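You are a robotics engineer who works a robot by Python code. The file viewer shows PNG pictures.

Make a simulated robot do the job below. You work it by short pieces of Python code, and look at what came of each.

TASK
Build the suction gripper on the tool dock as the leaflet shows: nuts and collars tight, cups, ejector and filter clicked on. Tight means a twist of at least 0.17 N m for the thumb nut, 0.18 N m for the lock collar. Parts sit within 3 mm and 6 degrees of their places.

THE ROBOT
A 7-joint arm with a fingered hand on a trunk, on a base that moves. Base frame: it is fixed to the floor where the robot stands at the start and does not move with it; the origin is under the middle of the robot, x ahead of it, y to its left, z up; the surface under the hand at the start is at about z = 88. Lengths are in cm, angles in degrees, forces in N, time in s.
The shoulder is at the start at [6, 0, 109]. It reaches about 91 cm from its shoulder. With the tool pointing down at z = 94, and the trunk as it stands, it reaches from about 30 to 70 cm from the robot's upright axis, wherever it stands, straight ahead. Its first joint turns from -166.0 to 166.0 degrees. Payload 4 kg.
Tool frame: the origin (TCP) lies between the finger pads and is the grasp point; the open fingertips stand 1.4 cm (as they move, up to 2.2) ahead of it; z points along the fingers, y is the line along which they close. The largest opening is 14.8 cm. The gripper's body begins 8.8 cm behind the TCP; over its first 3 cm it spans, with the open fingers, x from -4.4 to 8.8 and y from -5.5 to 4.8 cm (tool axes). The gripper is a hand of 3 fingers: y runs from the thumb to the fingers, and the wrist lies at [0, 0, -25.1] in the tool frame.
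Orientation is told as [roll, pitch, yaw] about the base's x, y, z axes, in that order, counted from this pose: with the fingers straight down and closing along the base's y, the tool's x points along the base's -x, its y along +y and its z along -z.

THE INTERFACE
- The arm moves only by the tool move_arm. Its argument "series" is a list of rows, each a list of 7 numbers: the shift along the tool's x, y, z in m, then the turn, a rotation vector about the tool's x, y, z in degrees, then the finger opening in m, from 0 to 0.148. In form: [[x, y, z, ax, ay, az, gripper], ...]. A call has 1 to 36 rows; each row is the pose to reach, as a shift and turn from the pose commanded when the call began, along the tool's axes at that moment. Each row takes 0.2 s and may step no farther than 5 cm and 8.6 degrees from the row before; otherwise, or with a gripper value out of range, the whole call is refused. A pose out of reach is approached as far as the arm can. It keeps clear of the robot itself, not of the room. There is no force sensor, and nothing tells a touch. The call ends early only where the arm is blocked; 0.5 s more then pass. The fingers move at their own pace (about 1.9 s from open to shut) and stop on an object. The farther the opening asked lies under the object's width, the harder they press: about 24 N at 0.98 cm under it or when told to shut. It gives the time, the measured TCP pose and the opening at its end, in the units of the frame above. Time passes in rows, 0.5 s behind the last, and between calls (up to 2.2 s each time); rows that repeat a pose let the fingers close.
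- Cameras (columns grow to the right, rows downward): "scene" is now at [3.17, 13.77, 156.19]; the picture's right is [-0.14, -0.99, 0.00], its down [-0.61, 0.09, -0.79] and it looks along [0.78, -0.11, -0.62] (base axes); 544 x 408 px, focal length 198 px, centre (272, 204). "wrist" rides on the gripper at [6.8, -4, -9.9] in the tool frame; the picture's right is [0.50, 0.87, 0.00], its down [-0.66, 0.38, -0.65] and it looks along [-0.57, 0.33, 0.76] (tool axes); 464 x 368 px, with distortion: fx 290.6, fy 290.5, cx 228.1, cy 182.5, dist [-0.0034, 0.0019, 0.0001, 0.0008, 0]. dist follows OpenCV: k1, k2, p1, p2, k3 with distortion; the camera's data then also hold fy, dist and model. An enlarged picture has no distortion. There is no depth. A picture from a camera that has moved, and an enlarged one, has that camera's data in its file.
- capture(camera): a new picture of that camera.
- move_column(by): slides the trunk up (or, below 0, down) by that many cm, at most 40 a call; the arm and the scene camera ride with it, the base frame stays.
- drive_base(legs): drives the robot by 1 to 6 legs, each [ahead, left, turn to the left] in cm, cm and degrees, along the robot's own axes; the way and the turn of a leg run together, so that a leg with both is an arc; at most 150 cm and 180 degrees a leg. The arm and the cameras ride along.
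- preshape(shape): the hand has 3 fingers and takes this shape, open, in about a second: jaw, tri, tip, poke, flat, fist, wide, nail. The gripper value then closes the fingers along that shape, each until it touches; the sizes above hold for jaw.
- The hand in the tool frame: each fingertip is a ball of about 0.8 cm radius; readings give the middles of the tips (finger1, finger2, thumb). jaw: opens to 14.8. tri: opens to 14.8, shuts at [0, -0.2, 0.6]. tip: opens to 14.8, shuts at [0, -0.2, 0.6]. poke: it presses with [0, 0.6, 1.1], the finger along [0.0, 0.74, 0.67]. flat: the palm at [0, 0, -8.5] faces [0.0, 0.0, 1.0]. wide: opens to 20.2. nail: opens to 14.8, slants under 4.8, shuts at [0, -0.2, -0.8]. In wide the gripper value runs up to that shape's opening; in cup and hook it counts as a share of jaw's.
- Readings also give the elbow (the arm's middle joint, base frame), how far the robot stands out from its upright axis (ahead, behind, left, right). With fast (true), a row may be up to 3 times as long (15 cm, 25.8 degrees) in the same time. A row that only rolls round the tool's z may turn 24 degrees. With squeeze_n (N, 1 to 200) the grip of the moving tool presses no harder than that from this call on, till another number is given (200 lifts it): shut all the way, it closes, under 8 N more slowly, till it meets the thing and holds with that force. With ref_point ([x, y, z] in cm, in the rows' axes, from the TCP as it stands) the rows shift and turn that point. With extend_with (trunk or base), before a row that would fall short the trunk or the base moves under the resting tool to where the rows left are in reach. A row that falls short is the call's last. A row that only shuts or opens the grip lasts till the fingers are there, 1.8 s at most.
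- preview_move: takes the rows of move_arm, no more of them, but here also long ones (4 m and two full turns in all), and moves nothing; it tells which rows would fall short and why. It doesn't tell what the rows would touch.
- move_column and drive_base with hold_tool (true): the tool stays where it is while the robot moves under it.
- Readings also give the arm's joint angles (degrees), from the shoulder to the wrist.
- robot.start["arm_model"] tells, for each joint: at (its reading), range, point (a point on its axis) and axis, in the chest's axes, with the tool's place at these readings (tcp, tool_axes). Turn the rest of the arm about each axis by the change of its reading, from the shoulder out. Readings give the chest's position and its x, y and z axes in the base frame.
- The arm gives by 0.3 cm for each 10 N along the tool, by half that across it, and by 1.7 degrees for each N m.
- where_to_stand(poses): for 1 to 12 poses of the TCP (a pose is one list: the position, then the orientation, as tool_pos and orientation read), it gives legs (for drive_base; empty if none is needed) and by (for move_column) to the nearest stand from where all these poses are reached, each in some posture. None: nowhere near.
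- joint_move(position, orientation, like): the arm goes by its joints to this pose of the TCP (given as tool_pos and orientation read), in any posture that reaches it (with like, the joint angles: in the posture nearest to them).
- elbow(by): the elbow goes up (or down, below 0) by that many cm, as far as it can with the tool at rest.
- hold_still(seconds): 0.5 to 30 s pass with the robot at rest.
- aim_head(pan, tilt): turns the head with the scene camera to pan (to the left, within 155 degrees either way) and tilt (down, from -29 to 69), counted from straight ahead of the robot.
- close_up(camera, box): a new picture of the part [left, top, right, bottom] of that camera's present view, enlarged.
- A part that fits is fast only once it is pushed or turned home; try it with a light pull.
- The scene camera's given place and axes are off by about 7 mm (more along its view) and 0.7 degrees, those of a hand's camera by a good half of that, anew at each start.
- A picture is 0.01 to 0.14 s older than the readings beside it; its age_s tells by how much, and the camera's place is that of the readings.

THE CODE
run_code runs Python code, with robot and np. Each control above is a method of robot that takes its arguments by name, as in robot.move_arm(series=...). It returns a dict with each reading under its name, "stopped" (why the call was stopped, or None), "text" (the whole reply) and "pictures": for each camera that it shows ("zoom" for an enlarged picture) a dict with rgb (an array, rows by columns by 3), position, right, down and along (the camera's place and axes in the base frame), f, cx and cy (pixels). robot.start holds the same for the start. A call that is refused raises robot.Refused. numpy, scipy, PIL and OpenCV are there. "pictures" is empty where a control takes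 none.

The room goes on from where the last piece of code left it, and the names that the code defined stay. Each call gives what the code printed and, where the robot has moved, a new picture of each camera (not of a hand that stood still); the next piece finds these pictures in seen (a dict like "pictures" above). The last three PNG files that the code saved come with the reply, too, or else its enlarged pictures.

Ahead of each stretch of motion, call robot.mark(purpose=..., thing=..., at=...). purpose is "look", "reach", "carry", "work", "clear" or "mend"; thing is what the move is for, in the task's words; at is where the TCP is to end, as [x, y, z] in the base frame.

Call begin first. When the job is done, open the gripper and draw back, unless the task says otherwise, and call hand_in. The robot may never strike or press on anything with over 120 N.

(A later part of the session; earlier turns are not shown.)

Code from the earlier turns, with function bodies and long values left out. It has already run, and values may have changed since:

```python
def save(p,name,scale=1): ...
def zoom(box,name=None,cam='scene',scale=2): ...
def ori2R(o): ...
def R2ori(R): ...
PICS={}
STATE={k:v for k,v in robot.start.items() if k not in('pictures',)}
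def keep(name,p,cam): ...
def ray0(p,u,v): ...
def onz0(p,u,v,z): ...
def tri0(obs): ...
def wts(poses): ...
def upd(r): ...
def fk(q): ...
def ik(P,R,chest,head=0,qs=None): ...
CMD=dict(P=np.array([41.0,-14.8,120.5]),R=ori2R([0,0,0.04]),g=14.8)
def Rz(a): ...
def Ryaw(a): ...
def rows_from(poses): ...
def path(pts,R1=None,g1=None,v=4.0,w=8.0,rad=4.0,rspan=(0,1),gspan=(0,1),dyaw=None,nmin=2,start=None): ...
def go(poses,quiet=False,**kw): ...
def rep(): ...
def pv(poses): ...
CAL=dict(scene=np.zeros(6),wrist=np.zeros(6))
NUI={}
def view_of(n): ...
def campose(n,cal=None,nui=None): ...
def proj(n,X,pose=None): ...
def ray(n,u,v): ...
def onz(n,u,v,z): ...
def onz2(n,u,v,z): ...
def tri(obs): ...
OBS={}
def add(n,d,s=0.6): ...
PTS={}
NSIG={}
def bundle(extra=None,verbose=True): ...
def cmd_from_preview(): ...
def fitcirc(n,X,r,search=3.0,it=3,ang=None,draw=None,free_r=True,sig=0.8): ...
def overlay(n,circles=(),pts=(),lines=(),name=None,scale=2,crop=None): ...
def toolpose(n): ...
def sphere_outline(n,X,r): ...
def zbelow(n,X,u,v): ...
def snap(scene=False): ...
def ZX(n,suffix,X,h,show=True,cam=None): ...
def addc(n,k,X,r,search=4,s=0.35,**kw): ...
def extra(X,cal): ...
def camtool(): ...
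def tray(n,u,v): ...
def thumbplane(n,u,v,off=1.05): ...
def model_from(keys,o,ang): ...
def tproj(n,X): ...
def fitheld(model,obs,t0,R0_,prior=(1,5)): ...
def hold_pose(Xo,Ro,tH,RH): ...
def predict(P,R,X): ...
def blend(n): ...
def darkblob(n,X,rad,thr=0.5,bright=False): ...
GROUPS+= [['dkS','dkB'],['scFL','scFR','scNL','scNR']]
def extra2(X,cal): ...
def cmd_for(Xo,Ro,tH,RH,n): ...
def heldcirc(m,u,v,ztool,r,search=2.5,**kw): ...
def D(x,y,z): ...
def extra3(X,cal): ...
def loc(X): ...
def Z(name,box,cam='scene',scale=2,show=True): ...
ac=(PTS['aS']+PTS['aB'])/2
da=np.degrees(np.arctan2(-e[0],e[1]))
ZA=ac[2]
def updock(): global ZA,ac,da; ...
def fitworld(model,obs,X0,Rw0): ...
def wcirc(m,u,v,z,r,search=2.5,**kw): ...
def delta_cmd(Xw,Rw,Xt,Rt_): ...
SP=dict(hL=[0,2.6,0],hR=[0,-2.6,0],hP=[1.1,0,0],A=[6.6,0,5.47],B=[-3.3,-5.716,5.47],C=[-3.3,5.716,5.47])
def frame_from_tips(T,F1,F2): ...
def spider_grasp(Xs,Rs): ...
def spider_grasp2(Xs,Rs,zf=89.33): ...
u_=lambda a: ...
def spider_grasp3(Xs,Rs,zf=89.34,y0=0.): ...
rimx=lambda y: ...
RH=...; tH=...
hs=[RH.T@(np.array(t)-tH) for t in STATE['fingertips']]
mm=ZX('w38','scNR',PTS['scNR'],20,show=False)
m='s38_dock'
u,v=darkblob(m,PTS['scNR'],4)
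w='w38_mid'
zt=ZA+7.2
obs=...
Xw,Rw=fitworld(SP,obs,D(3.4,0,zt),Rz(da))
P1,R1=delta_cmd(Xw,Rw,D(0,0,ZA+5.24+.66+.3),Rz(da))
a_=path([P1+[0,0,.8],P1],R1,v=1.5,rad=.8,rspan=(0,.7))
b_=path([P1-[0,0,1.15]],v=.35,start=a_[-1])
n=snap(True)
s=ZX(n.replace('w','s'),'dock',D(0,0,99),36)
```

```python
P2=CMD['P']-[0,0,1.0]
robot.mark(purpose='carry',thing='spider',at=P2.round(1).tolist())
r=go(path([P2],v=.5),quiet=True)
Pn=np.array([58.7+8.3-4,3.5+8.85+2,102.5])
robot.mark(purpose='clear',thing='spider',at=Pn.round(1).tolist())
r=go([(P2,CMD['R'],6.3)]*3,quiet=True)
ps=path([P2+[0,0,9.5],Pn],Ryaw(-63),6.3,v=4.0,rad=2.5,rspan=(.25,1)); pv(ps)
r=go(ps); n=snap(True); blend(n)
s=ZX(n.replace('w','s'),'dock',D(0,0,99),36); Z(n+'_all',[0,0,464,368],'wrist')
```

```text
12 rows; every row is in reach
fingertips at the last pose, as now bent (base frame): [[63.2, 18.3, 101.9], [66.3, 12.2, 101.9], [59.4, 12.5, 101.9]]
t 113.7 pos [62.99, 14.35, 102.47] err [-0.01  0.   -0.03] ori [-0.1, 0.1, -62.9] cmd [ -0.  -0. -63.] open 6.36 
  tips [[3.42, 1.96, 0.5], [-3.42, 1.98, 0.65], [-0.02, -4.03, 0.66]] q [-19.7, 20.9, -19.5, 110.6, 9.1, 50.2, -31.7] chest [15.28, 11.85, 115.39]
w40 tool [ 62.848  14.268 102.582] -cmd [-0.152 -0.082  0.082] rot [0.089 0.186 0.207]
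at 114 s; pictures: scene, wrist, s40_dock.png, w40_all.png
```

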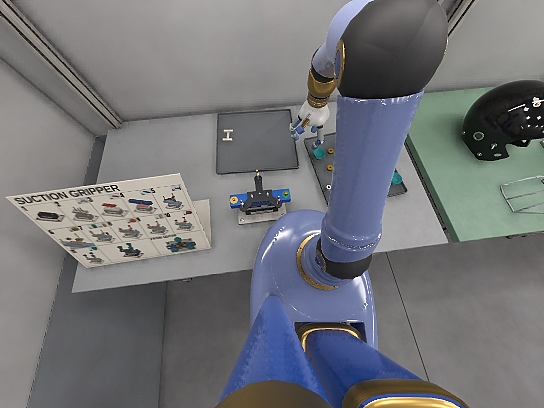

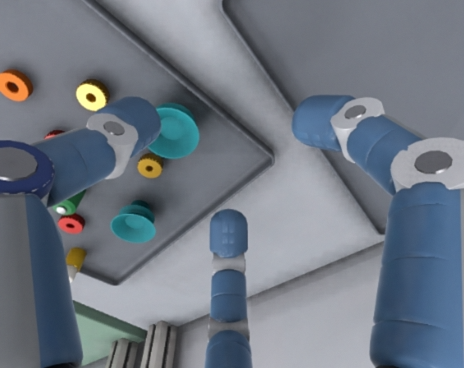

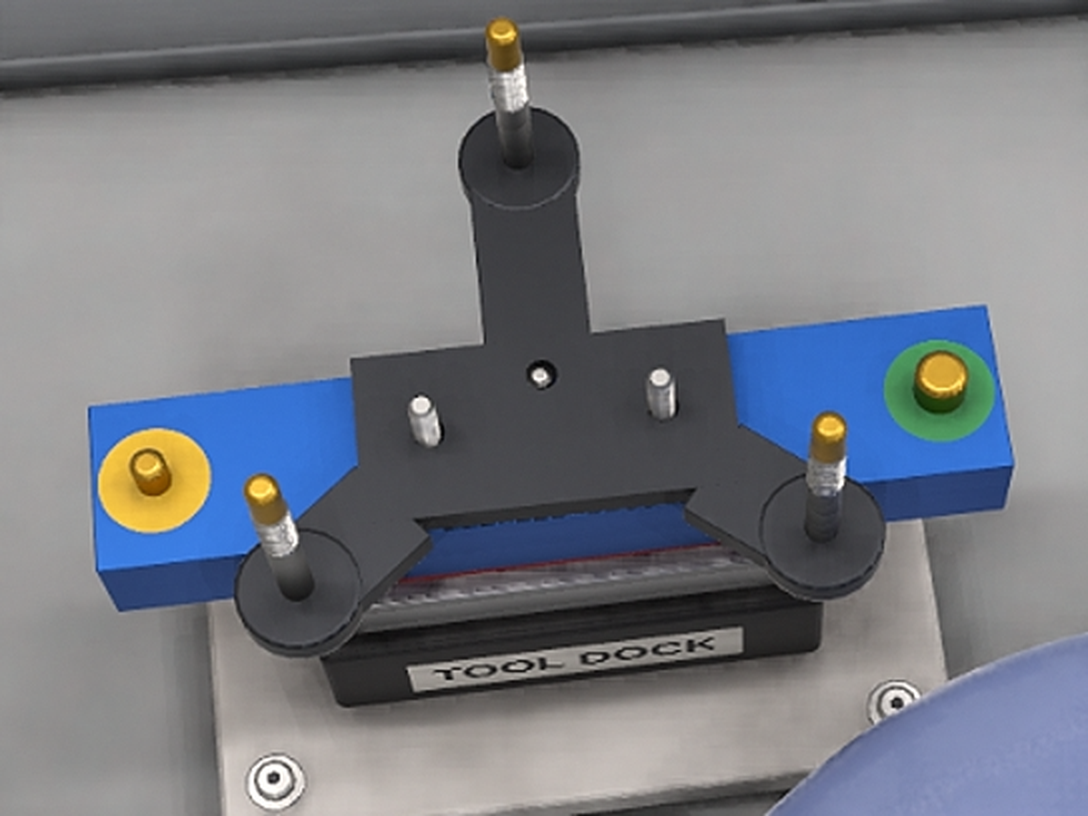

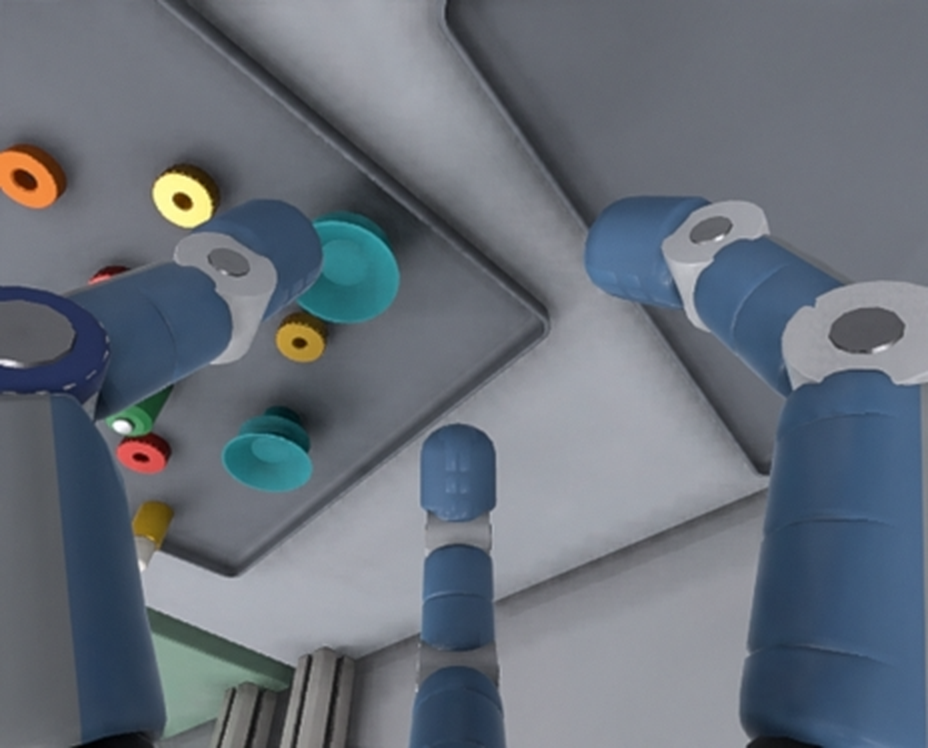

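```python
m='s40_dock'; add(m,dict(sL=(420,405),sR=(659,378),MNR=(1014,465),MNL=(97,570),tA=(502,28),tB=(828,424),tC=(260,487),SFL=(351,359),SFR=(724,318)),.8)
addc(m,'RG',onz2(m,939,391,97.6),1.255,3); addc(m,'RY',onz2(m,154,481,97.6),1.255,3)
for k in('scNL','scNR'): u,v=darkblob(m,PTS[k],4); OBS[(m,k)]=(u,v,.4)
Z('w40_tray',[0,60,210,260],'wrist',show=False)
for k,r0 in(('or3',.42),('nut1',.28),('nut2',.28),('colC',.4)): addc('w40_tray',k,onz('w40_tray',*darkblob('w40_tray',PTS[k],7),PTS[k][2]),r0,2.5,s=.5)
robot.mark(purpose='reach',thing='thumb nut',at=[54.7,5.5,102.5])
r=upd(robot.drive_base(legs=[[-8.3,-8.8,0]])); print(r['text'])
r=upd(robot.preshape(shape='nail')); print(r['text']); CMD['g']=14.8
P,R=cmd_from_preview(); print(P,R2ori(R)); CMD['P'],CMD['R']=P,R
n=snap(True); blend(n); Z(n+'_all',[0,0,464,368],'wrist'); ZX(n.replace('w','s'),'dock',D(0,0,99),36)
```

```text
s40_dock RG [43.008 22.433 97.6  ] r 1.244 rms 0.19 used 0.96
s40_dock RY [40.763 39.885 97.6  ] r 1.250 rms 0.18 used 1.00
w40_tray or3 [54.593 -1.368 89.276] r 0.440 rms 0.14 used 1.00
w40_tray nut1 [58.761  3.403 89.477] r 0.404 rms 0.18 used 1.00
w40_tray nut2 [66.98   2.239 89.478] r 0.387 rms 0.31 used 0.79
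w40_tray colC [ 68.182 -11.919  89.372] r 0.442 rms 0.42 used 0.92
time: 115.4
tool_pos: [54.65, 5.6, 102.56]
orientation: [0.0, 0.1, -62.9]
opening: 6.36
shape: jaw
fingertips: [[3.42, 1.96, 0.5], [-3.42, 1.98, 0.65], [-0.02, -4.03, 0.66]]
joint angles: [-19.7, 20.9, -19.5, 110.5, 9.1, 50.3, -31.6]
elbow: [27.65, 7.33, 145.52]
trunk travel left (down, up): [-58.9, 0.1]
robot x, y, heading: [6.78, 2.91, 0.2]
stands out: [54.5, 34.2, 32.9, 29.4]
chest position: [7.06, 2.95, 115.47]
chest axes: [[1.0, 0.0001, 0.0002], [-0.0001, 1.0, 0.0001], [-0.0002, -0.0001, 1.0]]
head pan, tilt: [-0.1, 68.8]
time: 116.3
tool_pos: [54.7, 5.66, 102.6]
orientation: [-0.1, 0.1, -62.9]
opening: 14.12
shape: nail
fingertips: [[7.08, 3.93, 0.6], [-7.0, 4.12, 0.61], [0.01, -8.05, 0.56]]
joint angles: [-19.7, 20.9, -19.5, 110.5, 9.1, 50.3, -31.6]
elbow: [27.78, 7.05, 145.43]
trunk travel left (down, up): [-58.9, 0.1]
robot x, y, heading: [6.81, 2.94, 0.2]
stands out: [55.7, 34.2, 32.9, 29.3]
chest position: [7.07, 3.12, 115.34]
chest axes: [[1.0, 0.0001, -0.0001], [-0.0001, 1.0, -0.0001], [0.0001, 0.0001, 1.0]]
head pan, tilt: [-0.1, 68.8]
[ 54.763   5.484 102.49 ] [ -0.151   0.226 -62.837]
w41 tool [ 54.76    5.701 102.604] -cmd [-0.004  0.217  0.114] rot [-0.007 -0.098  0.098]
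at 116 s; pictures: scene, wrist, w41_all.png, s41_dock.png
```

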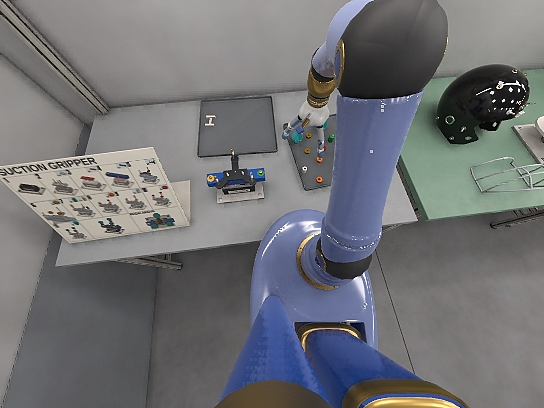

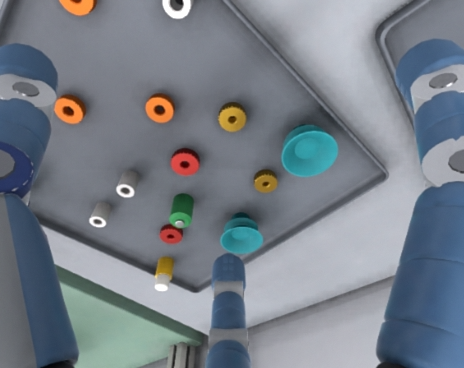

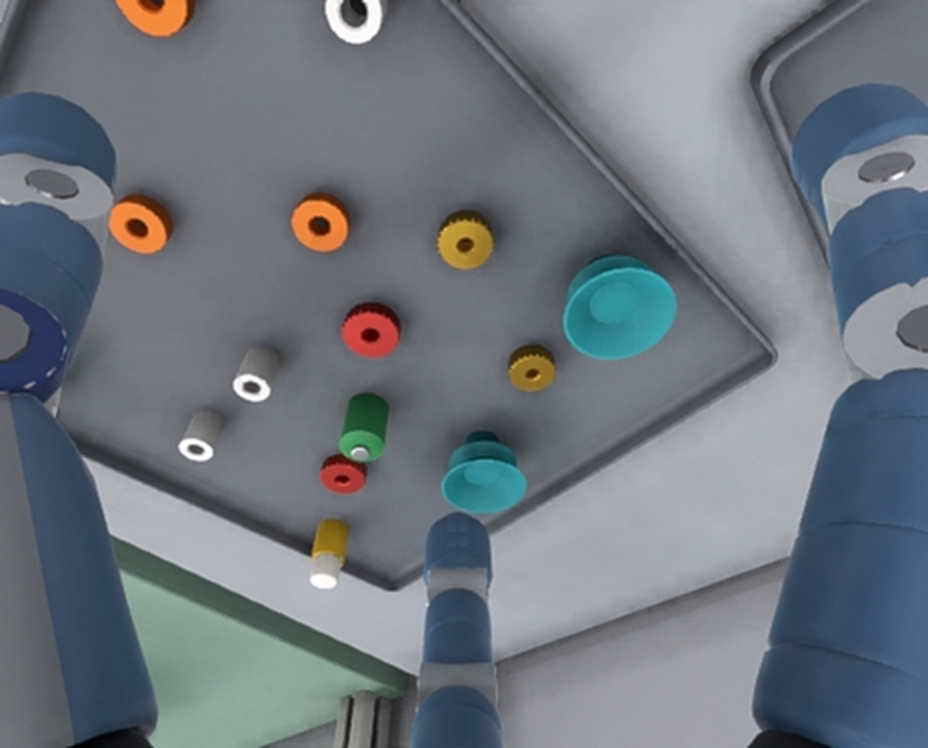

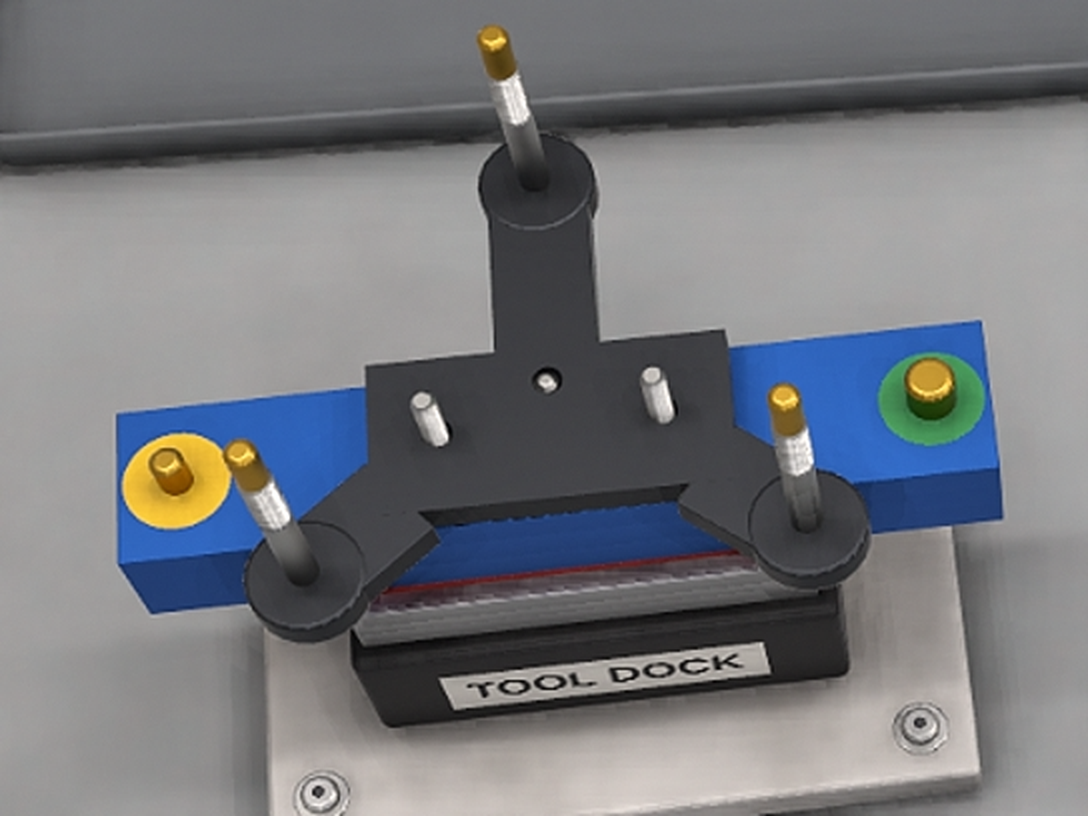

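```python
import inspect
save(PICS['w41_all'],'a.png',2); save(PICS['s41_dock'],'b.png',2); save(PICS['s41'],'c.png',2)
```

```text
at 116 s; pictures: a.png, b.png, c.png
```

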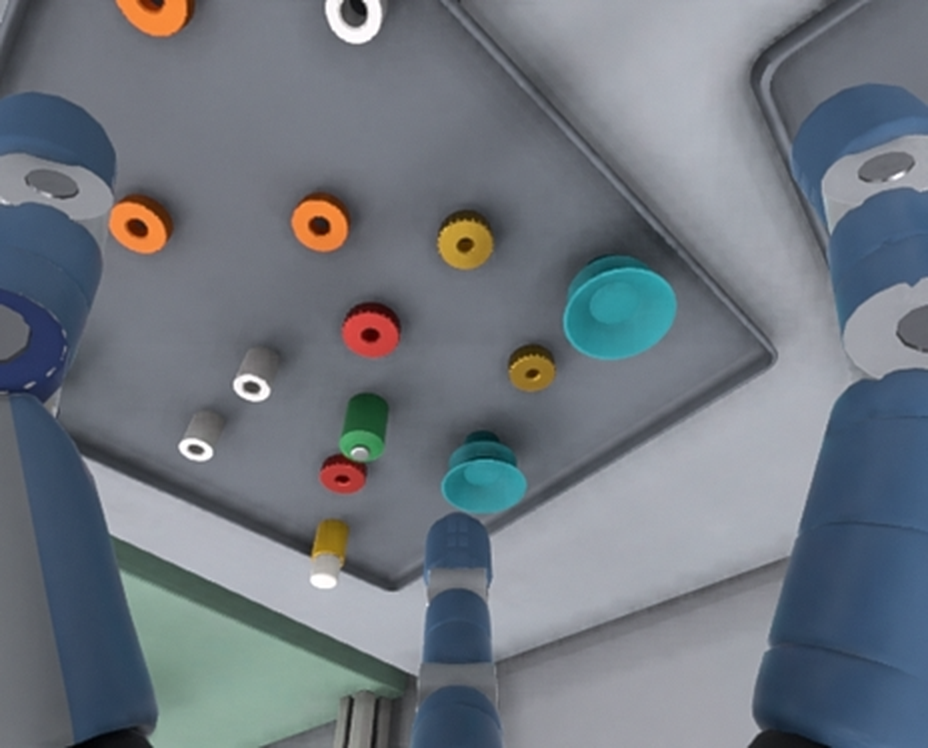

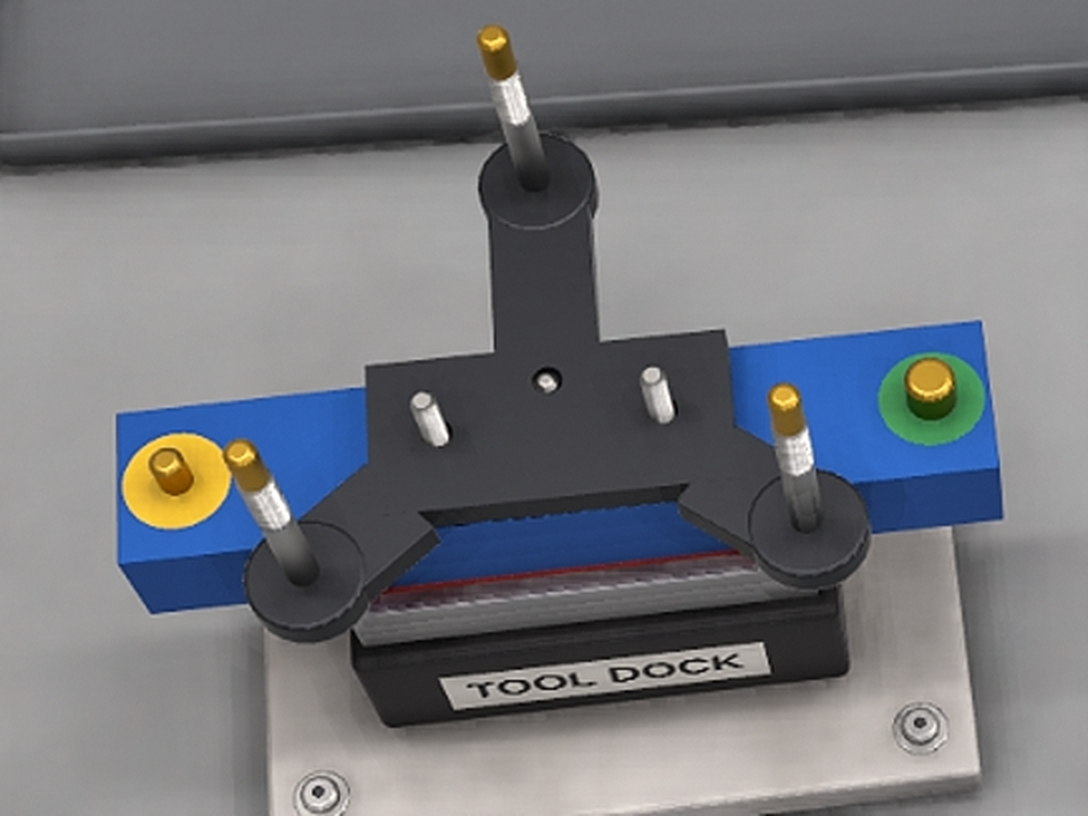

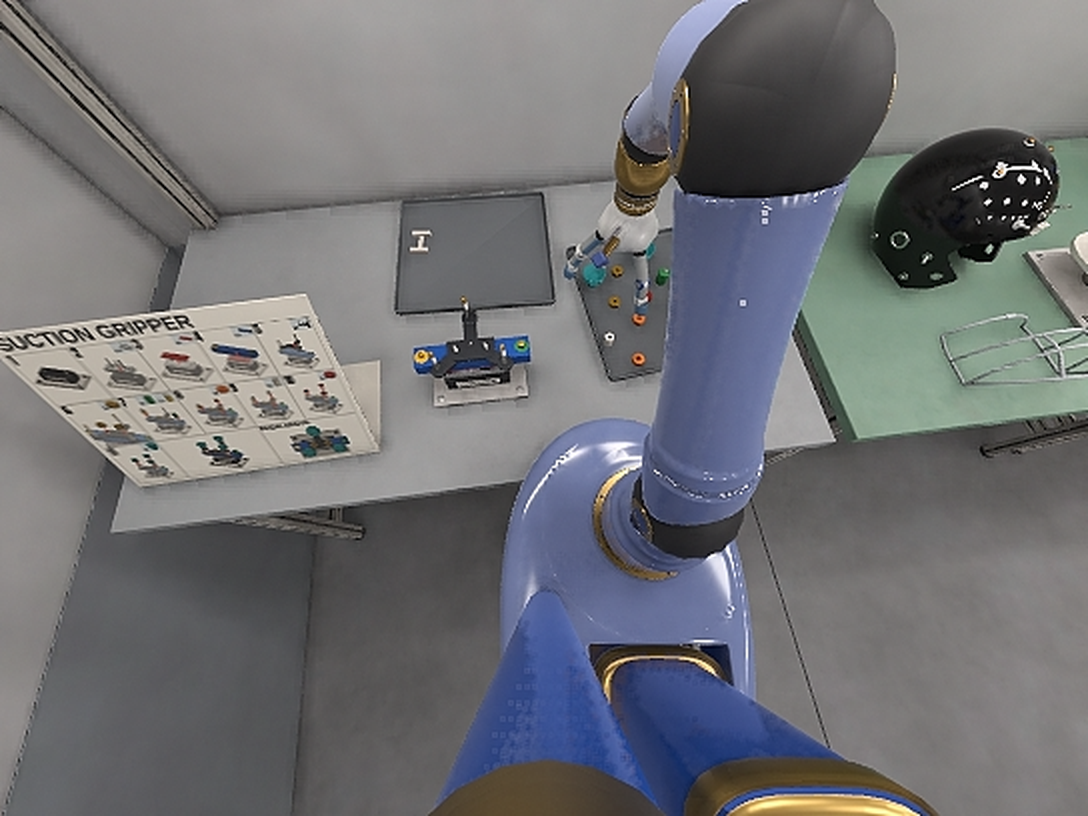

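```python
Z('s41_leafA',[30,180,130,255],'scene'); Z('s41_leafB',[95,165,195,240],'scene'); Z('s41_t1',[190,100,240,138],'scene')
```

```text
at 116 s; pictures: s41_leafA.png, s41_leafB.png, s41_t1.png
```

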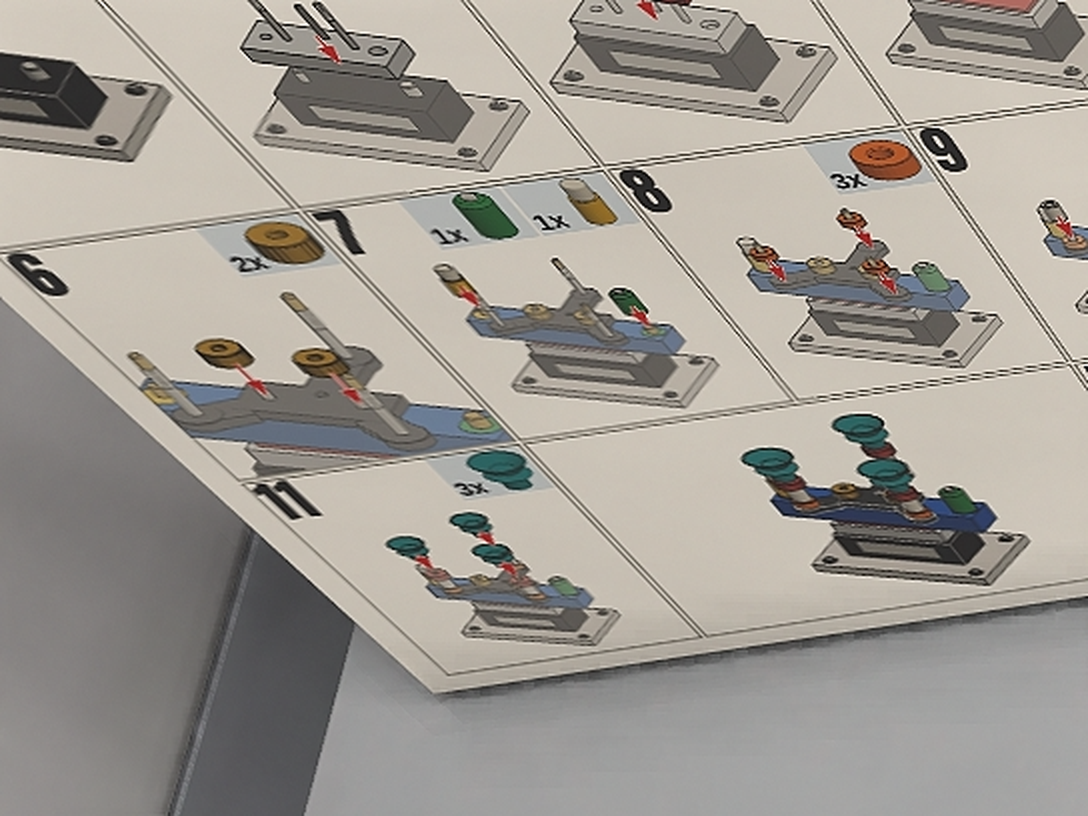

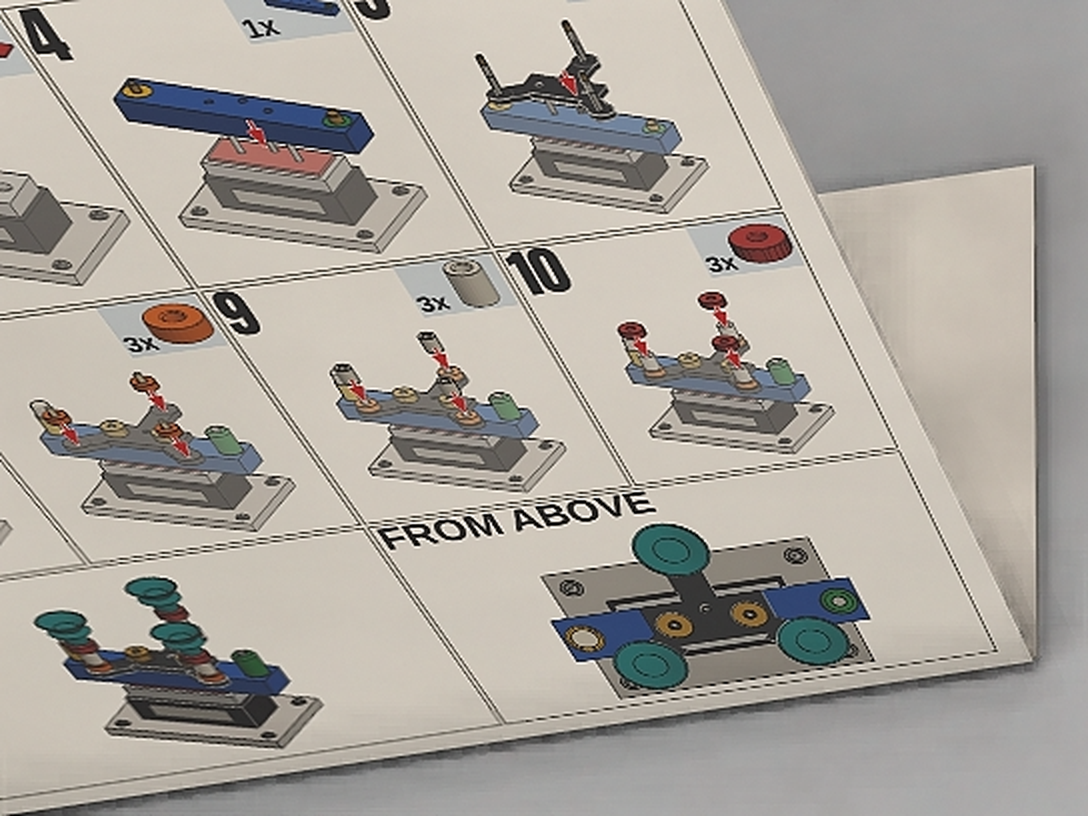

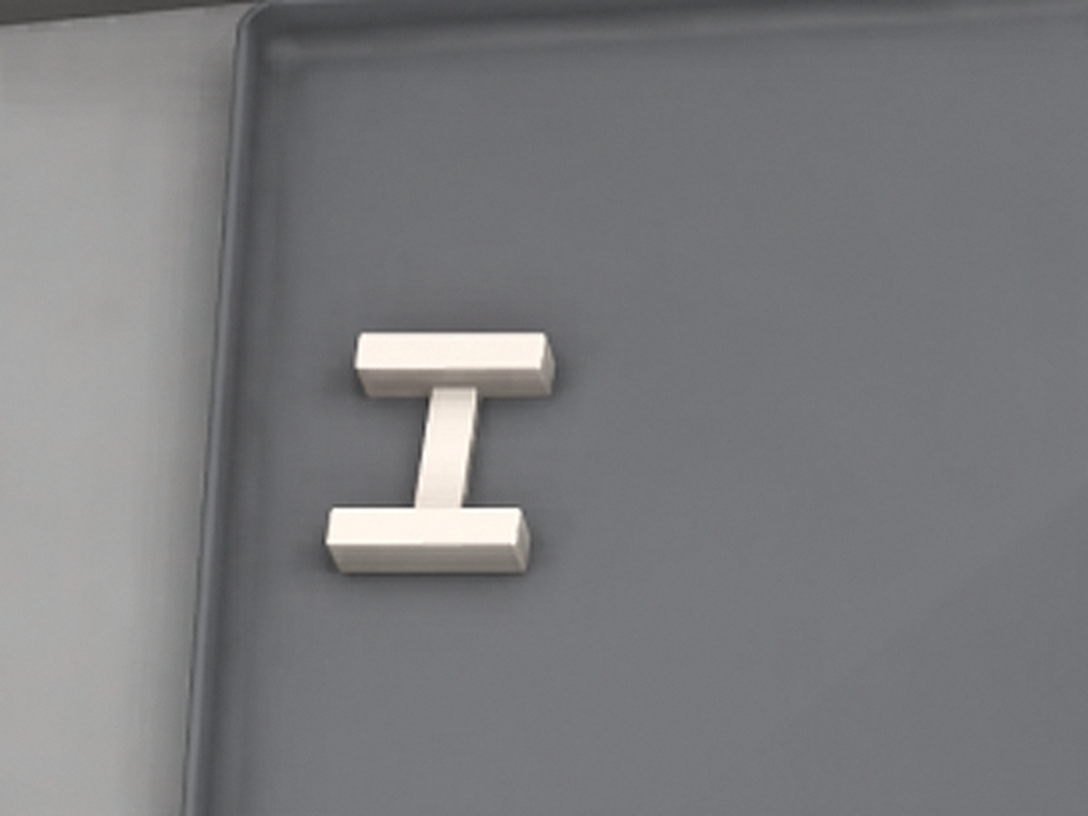

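```python
print({k:PTS[k].round(2).tolist() for k in PTS if k in ['nut1','nut2','or1','or2','or3','wh1','wh2','wh3','colA','colB','colC','green','filt','tA','tB','tC','sL','sR']})
print([k for k in PTS]); print(NSIG.keys()); print(GROUPS)
Z('w41_nut',[140,85,350,251.5],'wrist'); Z('w41_far',[80,160,280,318.6],'wrist')
```

```text
{'colA': [48.7, -12.72, 89.37], 'or1': [50.28, -7.99, 89.27], 'or2': [45.07, -0.37, 89.27], 'or3': [54.57, -1.28, 89.28], 'wh1': [60.5, -15.52, 90.69], 'wh2': [58.94, -9.48, 90.69], 'wh3': [49.13, 5.4, 90.69], 'colB': [60.33, -3.13, 89.37], 'colC': [68.1, -11.63, 89.37], 'nut1': [58.74, 3.53, 89.48], 'nut2': [66.93, 2.41, 89.48], 'green': [64.8, -7.01, 91.97], 'filt': [72.61, -16.58, 92.43], 'sR': [42.25, 28.63, 99.86], 'sL': [41.57, 33.78, 99.86]}
['colA', 'or1', 'or2', 'or3', 'wh1', 'wh2', 'wh3', 'colB', 'colC', 'nut1', 'nut2', 'green', 'filt', 'stemA', 'stemB', 'stemC', 'h1', 'h2', 'h3', 'adBig', 'adSmall', 'studR', 'pin', 'studL', 'gport', 'bh1', 'bh2', 'bh3', 'gh1', 'gh2', 'gh3', 'adNL', 'adFL', 'adNR', 'adFR', 'mFL', 'mFR', 'dkS', 'dkB', 'scFL', 'scFR', 'scNL', 'scNR', 'gNL', 'gNR', 'gFR', 'aS', 'aB', 'sR', 'sP', 'aFR', 'sL', 'aNL', 'aNR', 'MNR', 'MNL', 'RG', 'RY']
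dict_keys(['w5', 's5', 'w26', 'w25', 'w38'])
[['colA', 'colB', 'colC'], ['or1', 'or2', 'or3'], ['wh1', 'wh2', 'wh3'], ['nut1', 'nut2'], ['h1', 'h2', 'h3'], ['stemA', 'stemB', 'stemC'], ['bh1', 'bh2', 'bh3', 'mFL', 'mFR'], ['gh1', 'gh2', 'gh3', 'gNL', 'gNR', 'gFR'], ['adBig', 'adSmall', 'adFL', 'adFR', 'adNL', 'adNR'], ['studL', 'studR'], ['dkS', 'dkB'], ['scFL', 'scFR', 'scNL', 'scNR'], ['aB', 'aS', 'aFR', 'aNL', 'aNR', 'aFL'], ['RG', 'RY', 'MNR', 'MNL']]
at 116 s; pictures: w41_nut.png, w41_far.png
```

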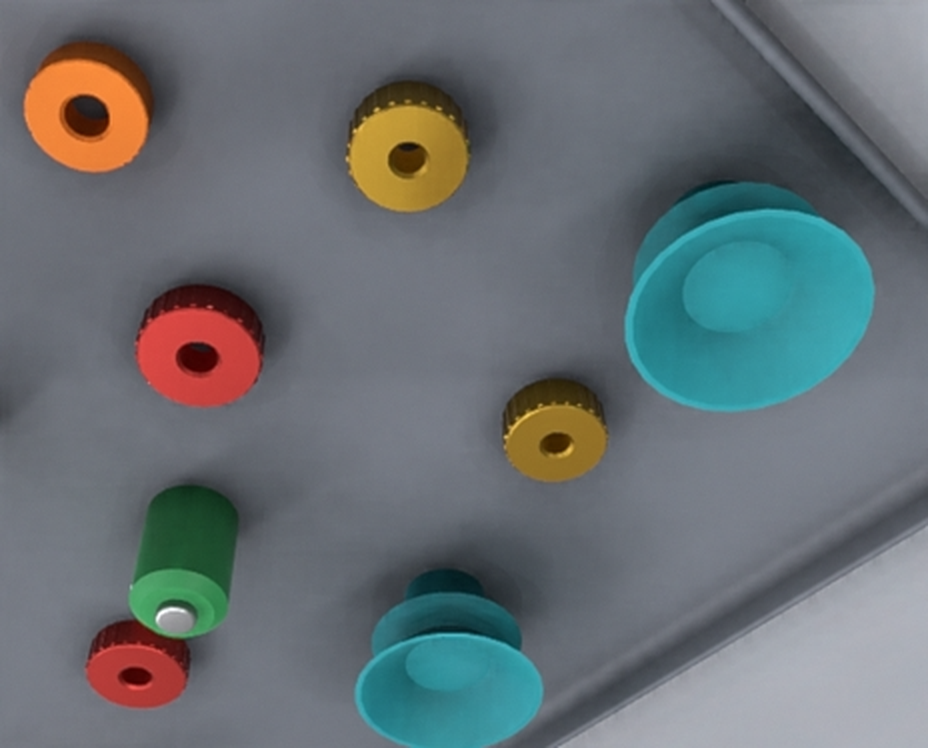

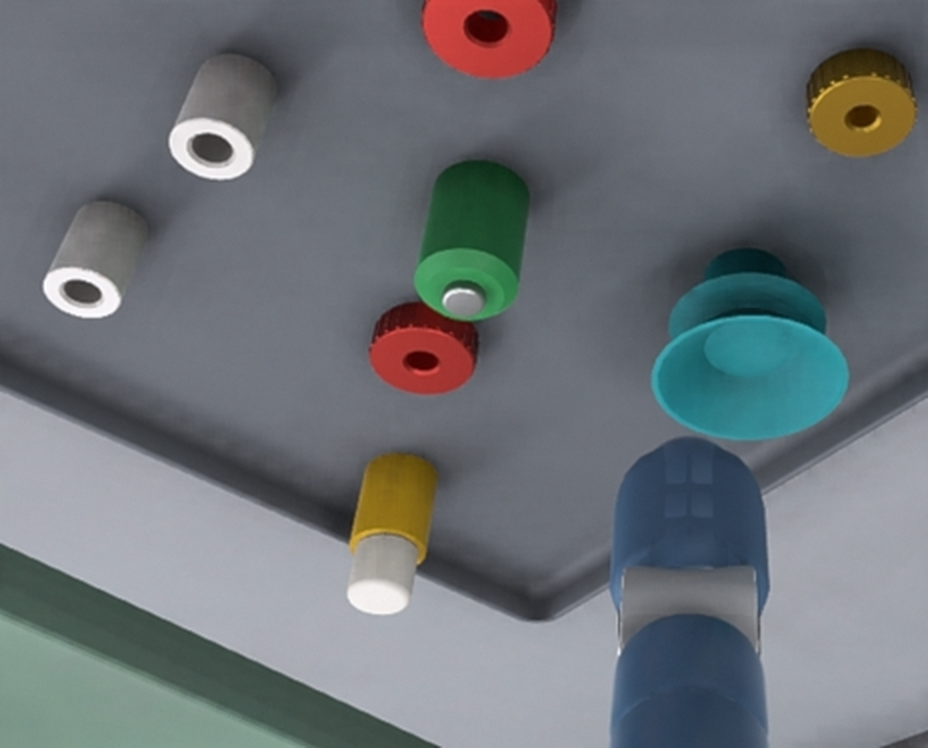

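```python
add('w41_nut',dict(or3=(87,115),nut1=(408,158),colB=(198,356),nut2=(556,443),colC=(135,676),green=(175,619)),0.6)
add('w41_far',dict(wh2=(211,148),wh1=(82,291),filt=(379,596)),0.6)
add('w41_all',dict(or1=(137,227),wh3=(356,12)),0.6)
add('s41_dock',dict(sL=(423,402),sR=(652,377),tA=(492,37),tB=(786,395),tC=(239,452),SFL=(366,366),SFR=(724,329),MNR=(998,467),MNL=(119,563),RG=(931,398),RY=(176,481),scNL=(318,792),scNR=(920,723)),0.8)
NSIG['w41']=np.array([.15,.15,.08,.15,.15,.2]); NSIG['s41']=np.array([.15,.15,.08,.15,.15,.2])
GROUPS.append(['tA','tB','tC']); GROUPS.append(['SFL','SFR'])
import time; t0=time.time()
F,sd=bundle(extra3,verbose=False); print(time.time()-t0)
updock()
print(CAL, NUI['w41'],NUI['s41'],NUI['w40'])
for k in ['nut1','nut2','or1','or2','or3','wh1','wh2','wh3','colA','colB','colC','green','filt','tA','tB','tC','sL','sR','SFL','SFR','RG','RY','MNR']:
    print(k,PTS[k].round(2),sd[F.index(k)].round(2),loc(PTS[k]) if k[0] in 'tsSRM' else '')
for n in ['w41_nut','w41_far','s41_dock','w41_all']:
    print(n,{k:(proj(n,PTS[k])-o[:2]).round(1).tolist() for (m,k),o in OBS.items() if m==n and k in F})
print(ac,da,ZA)
```

```text
17.63107967376709
dock [41.901 31.192 94.616] 7.458411903502728
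{'scene': array([-0.124, -0.009, -0.236,  0.52 , -0.103, -0.213]), 'wrist': array([ 0.153, -0.045,  0.019,  0.04 , -0.407,  0.358])} [0.023 0.014 0.003 0.141 0.022 0.035] [-0.006  0.029  0.008 -0.012  0.002 -0.018] [-0.01   0.033 -0.028  0.081  0.065  0.046]
nut1 [58.72  3.52 89.48] [0.04 0.03 0.06] 
nut2 [66.92  2.39 89.49] [0.04 0.04 0.06] 
or1 [50.28 -8.   89.27] [0.04 0.04 0.06] 
or2 [45.07 -0.38 89.27] [0.04 0.04 0.06] 
or3 [54.57 -1.28 89.27] [0.04 0.04 0.06] 
wh1 [ 60.51 -15.54  90.68] [0.05 0.05 0.07] 
wh2 [58.94 -9.5  90.68] [0.05 0.04 0.07] 
wh3 [49.18  5.4  90.68] [0.04 0.04 0.07] 
colA [ 48.7  -12.73  89.38] [0.05 0.05 0.07] 
colB [60.32 -3.12 89.38] [0.04 0.04 0.07] 
colC [ 68.1  -11.66  89.39] [0.05 0.05 0.07] 
green [64.78 -7.04 91.98] [0.07 0.06 0.09] 
filt [ 72.7  -16.56  92.48] [0.11 0.11 0.11] 
tA [ 48.59  31.99 103.75] [0.12 0.05 0.18] [  6.735  -0.079 103.754]
tB [ 39.44  25.11 103.75] [0.1  0.04 0.18] [ -3.226  -5.712 103.754]
tC [ 38.04  36.47 103.75] [0.09 0.06 0.18] [ -3.148   5.735 103.754]
sL [41.57 33.78 99.86] [0.03 0.03 0.06] [ 0.008  2.606 99.863]
sR [42.24 28.62 99.86] [0.03 0.03 0.06] [ 0.007 -2.592 99.864]
SFL [43.34 35.54 98.44] [0.12 0.06 0.23] [ 1.99   4.12  98.444]
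SFR [44.37 27.25 98.44] [0.13 0.04 0.23] [ 1.936 -4.224 98.444]
RG [42.98 22.42 97.65] [0.04 0.03 0.08] [-0.073 -8.841 97.65 ]
RY [40.73 39.86 97.65] [0.04 0.04 0.08] [-0.032  8.742 97.649]
MNR [41.15 20.84 97.65] [0.04 0.04 0.08] [ -2.086 -10.172  97.649]
w41_nut {'or3': [0.0, -0.0], 'nut1': [0.2, 0.3], 'colB': [0.0, 0.3], 'nut2': [0.0, 0.1], 'colC': [0.1, -0.1], 'green': [0.1, 0.0]}
w41_far {'wh2': [0.2, -0.0], 'wh1': [-0.1, -0.1], 'filt': [-0.2, -0.2]}
s41_dock {'sL': [-0.5, -0.4], 'sR': [-0.1, -0.6], 'tA': [0.4, -0.3], 'tB': [-0.6, 0.1], 'tC': [0.3, 0.2], 'SFL': [-0.0, 0.0], 'SFR': [0.1, -0.1], 'MNR': [-0.1, 0.1], 'MNL': [-0.4, 0.4], 'RG': [0.3, 0.4], 'RY': [0.4, 0.0], 'scNL': [0.2, 0.2], 'scNR': [-0.0, 0.0]}
w41_all {'or1': [-0.0, 0.1], 'wh3': [-0.7, -0.4]}
[41.901 31.192 94.616] 7.458411903502728 94.61638368603775
at 116 s; pictures: none, as the robot has not moved
```

```python
def rad(n,X,r,search=3,**kw):
    c,rr,rms,sh=fitcirc(n,X,r,search,**kw); print(n,np.round(X,2),'->',c.round(2),'r %.3f rms %.2f used %.2f'%(rr,rms,sh)); return c,rr
rad('w41_nut',PTS['nut1'],1.12); rad('w41_nut',PTS['nut2'],1.12);rad('w41_nut',PTS['nut1'],.36,2)
rad('w41_nut',PTS['or3'],1.15); rad('w41_nut',PTS['or3'],.45,2)
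rad('w41_nut',PTS['colB'],1.3); rad('w41_nut',PTS['colB'],.42,2)
rad('w41_far',PTS['wh2'],.85); rad('w41_far',PTS['wh2'],.45,2)
for z in [91.5,92,92.5]:
    rad('w41_nut',onz2('w41_nut',749,305,z),2.2,6); rad('w41_far',onz2('w41_far',750,376,z),2.2,6)
print([ (n,p['cam']) for n,p in PICS.items() if 'tray' in n or n.startswith('s0') or n.startswith('s1_')])
```

```text
w41_nut [58.72  3.52 89.48] -> [58.76  3.5  89.48] r 1.173 rms 0.34 used 0.89
w41_nut [66.92  2.39 89.49] -> [66.93  2.38 89.49] r 1.198 rms 0.35 used 0.94
w41_nut [58.72  3.52 89.48] -> [58.76  3.5  89.48] r 0.401 rms 0.24 used 0.75
w41_nut [54.57 -1.28 89.27] -> [54.6  -1.33 89.27] r 1.193 rms 0.19 used 1.00
w41_nut [54.57 -1.28 89.27] -> [54.58 -1.29 89.27] r 0.445 rms 0.21 used 1.00
w41_nut [60.32 -3.12 89.38] -> [60.37 -3.16 89.38] r 1.380 rms 0.34 used 0.97
w41_nut [60.32 -3.12 89.38] -> [60.34 -3.13 89.38] r 0.442 rms 0.31 used 0.85
w41_far [58.94 -9.5  90.68] -> [58.98 -9.54 90.68] r 0.894 rms 0.27 used 1.00
w41_far [58.94 -9.5  90.68] -> [58.96 -9.5  90.68] r 0.434 rms 0.26 used 1.00
w41_nut [64.2   7.97 91.5 ] -> [64.45  7.84 91.5 ] r 2.436 rms 0.22 used 1.00
w41_far [71.19 -3.29 91.5 ] -> [71.36 -3.39 91.5 ] r 2.441 rms 0.27 used 0.96
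w41_nut [63.82  8.02 92.  ] -> [64.06  7.89 92.  ] r 2.378 rms 0.21 used 1.00
w41_far [70.65 -2.98 92.  ] -> [70.81 -3.07 92.  ] r 2.383 rms 0.28 used 0.96
w41_nut [63.43  8.07 92.5 ] -> [63.67  7.94 92.5 ] r 2.320 rms 0.21 used 1.00
w41_far [70.1  -2.66 92.5 ] -> [70.26 -2.76 92.5 ] r 2.325 rms 0.27 used 0.96
[('s0', 'scene'), ('s1_tray2', 'scene'), ('w0_tray2', 'wrist'), ('w0_tray1', 'wrist'), ('s1_tray1', 'scene'), ('s1_body', 'scene'), ('s3_tray1', 'scene'), ('s3_tray2', 'scene'), ('w3_tray2', 'wrist'), ('w3_tray1', 'wrist'), ('w4_tray2', 'wrist'), ('s5_tray1', 'scene'), ('s5_tray2', 'scene'), ('w12_tray', 'wrist'), ('w17_tray', 'wrist'), ('w23_tray', 'wrist'), ('w38_tray', 'wrist'), ('w40_tray', 'wrist')]
at 116 s; pictures: none, as the robot has not moved
```

```python
for g in [0.148,0.06,0.048,0.034,0.024,0.0]:
    t=robot.preview_move(series=[[0,0,0,0,0,0,g]])['text']; print(g,t)
print(STATE)
```

```text
0.148 every row is in reach
fingertips at the last pose, as now bent (base frame): [[55.1, 13.6, 101.9], [61.6, 1.1, 101.9], [47.5, 1.8, 101.9]]
0.06 every row is in reach
fingertips at the last pose, as now bent (base frame): [[55.1, 13.6, 101.9], [61.6, 1.1, 101.9], [47.5, 1.8, 101.9]]
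0.048 every row is in reach
fingertips at the last pose, as now bent (base frame): [[55.1, 13.6, 101.9], [61.6, 1.1, 101.9], [47.5, 1.8, 101.9]]
0.034 every row is in reach
fingertips at the last pose, as now bent (base frame): [[55.1, 13.6, 101.9], [61.6, 1.1, 101.9], [47.5, 1.8, 101.9]]
0.024 every row is in reach
fingertips at the last pose, as now bent (base frame): [[55.1, 13.6, 101.9], [61.6, 1.1, 101.9], [47.5, 1.8, 101.9]]
0.0 every row is in reach
fingertips at the last pose, as now bent (base frame): [[55.1, 13.6, 101.9], [61.6, 1.1, 101.9], [47.5, 1.8, 101.9]]
{'stopped': None, 'text': 'time: 0.0\ntool_pos: [41.06, -14.83, 114.07]\norientation: [0.0, 0.0, 0.1]\nopening: 14.77\nshape: jaw\nfingertips: [[7.17, 4.21, 0.59], [-7.09, 4.06, 0.58], [-0.09, -8.22, 0.57]]\njoint angles: [-7.5, 4.1, -32.2, 98.5, 2.2, 78.0, -115.1]\nelbow: [11.77, -1.25, 142.4]\ntrunk travel left (down, up): [-52.5, 6.5]\nrobot x, y, heading: [0.33, -0.04, 0.3]\nstands out: [49.4, 28.5, 32.5, 26.1]\nchest position: [0.04, -0.02, 109.08]\nchest axes: [[1.0, 0.0, 0.0], [0.0, 1.0, 0.0], [0.0, 0.0, 1.0]]\nhead pan, tilt: [-8.2, 38.2]', 'time': 116.3, 'tool_pos': [54.7, 5.66, 102.6], 'orientation': [-0.1, 0.1, -62.9], 'opening': 14.12, 'shape': 'nail', 'fingertips': [[7.08, 3.93, 0.6], [-7.0, 4.12, 0.61], [0.01, -8.05, 0.56]], 'joint angles': [-19.7, 20.9, -19.5, 110.5, 9.1, 50.3, -31.6], 'elbow': [27.78, 7.05, 145.43], 'trunk travel left (down, up)': [-58.9, 0.1], 'robot x, y, heading': [6.81, 2.94, 0.2], 'stands out': [55.7, 34.2, 32.9, 29.3], 'chest position': [7.07, 3.12, 115.34], 'chest axes': [[1.0, 0.0001, -0.0001], [-0.0001, 1.0, -0.0001], [0.0001, 0.0001, 1.0]], 'head pan, tilt': [-0.1, 68.8], 'arm_model': {'at': [-7.54, 4.07, -32.22, 98.54, 2.19, 78.0, -115.1], 'range': [[-164.0, 164.0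], [-84.0, 118.0], [-147.0, 147.0], [2.0, 147.0], [-164.0, 164.0], [-115.0, 115.0], [-172.0, 172.0]], 'point': [[6.0, 0.0, -16.17], [6.0, 0.0, 0.02], [6.71, 0.09, 10.09], [11.68, -1.22, 33.38], [21.59, -5.7, 34.8], [41.08, -14.82, 30.23], [41.08, -14.82, 23.23]], 'axis': [[0.0, 0.0, -1.0], [-0.1312, 0.9914, 0.0], [0.0704, 0.0093, 0.9975], [0.4162, 0.9085, -0.0378], [0.886, -0.4145, -0.2075], [0.4237, 0.9058, -0.0004], [0.0002, -0.0006, -1.0]], 'slides': [False, False, False, False, False, False, False], 'tcp': [41.08, -14.83, 5.16], 'tool_axes': [[-1.0, -0.0005, -0.0002], [-0.0005, 1.0, -0.0006], [0.0002, -0.0006, -1.0]]}, "joints allow a turn about the tool's z of": [250.0, -200.0]}
at 116 s; pictures: scene, wrist
```

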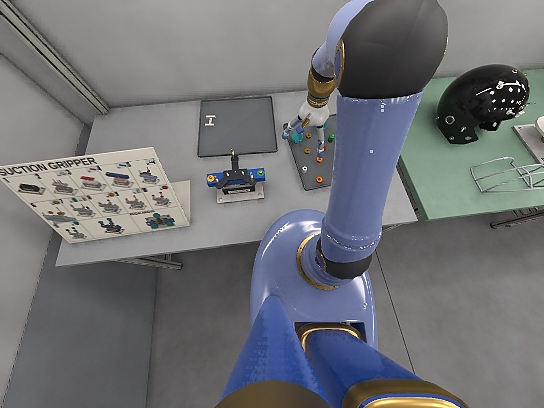

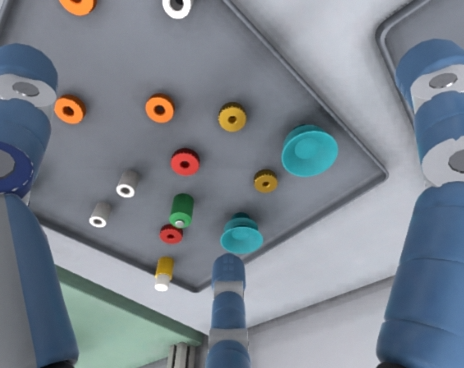

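```python
YAW=-63.0
N1=PTS['nut1'].copy()
robot.mark(purpose='reach',thing='thumb nut',at=[float(N1[0]),float(N1[1]),89.4])
ps=path([[N1[0],N1[1],96.0],[N1[0],N1[1],92.0]],R1=Ryaw(YAW),g1=3.5,v=1.8,gspan=(0,.85))
print(len(ps)); go(ps)
n=snap(scene=True); blend(n)
Z(n+'_all',[60,0,400,269.7],'wrist'); ZX('s'+n[1:],'hand',[N1[0],N1[1],94],30)
```

```text
10
t 119.5 pos [58.59, 3.72, 92.04] err [-0.13  0.2   0.04] ori [0.0, 0.1, -62.9] cmd [  0.   0. -63.] open 3.69 
  tips [[2.22, 1.27, -0.79], [-2.22, 1.18, -0.81], [0.05, -2.8, -0.73]] q [-12.4, 37.3, -15.1, 105.7, 14.7, 39.2, -38.4] chest [7.07, 3.12, 115.34]
w42 tool [58.694  3.63  92.012] -cmd [-0.031  0.109  0.012] rot [0.265 0.157 0.216]
at 120 s; pictures: scene, wrist, w42_all.png, s42_hand.png
```

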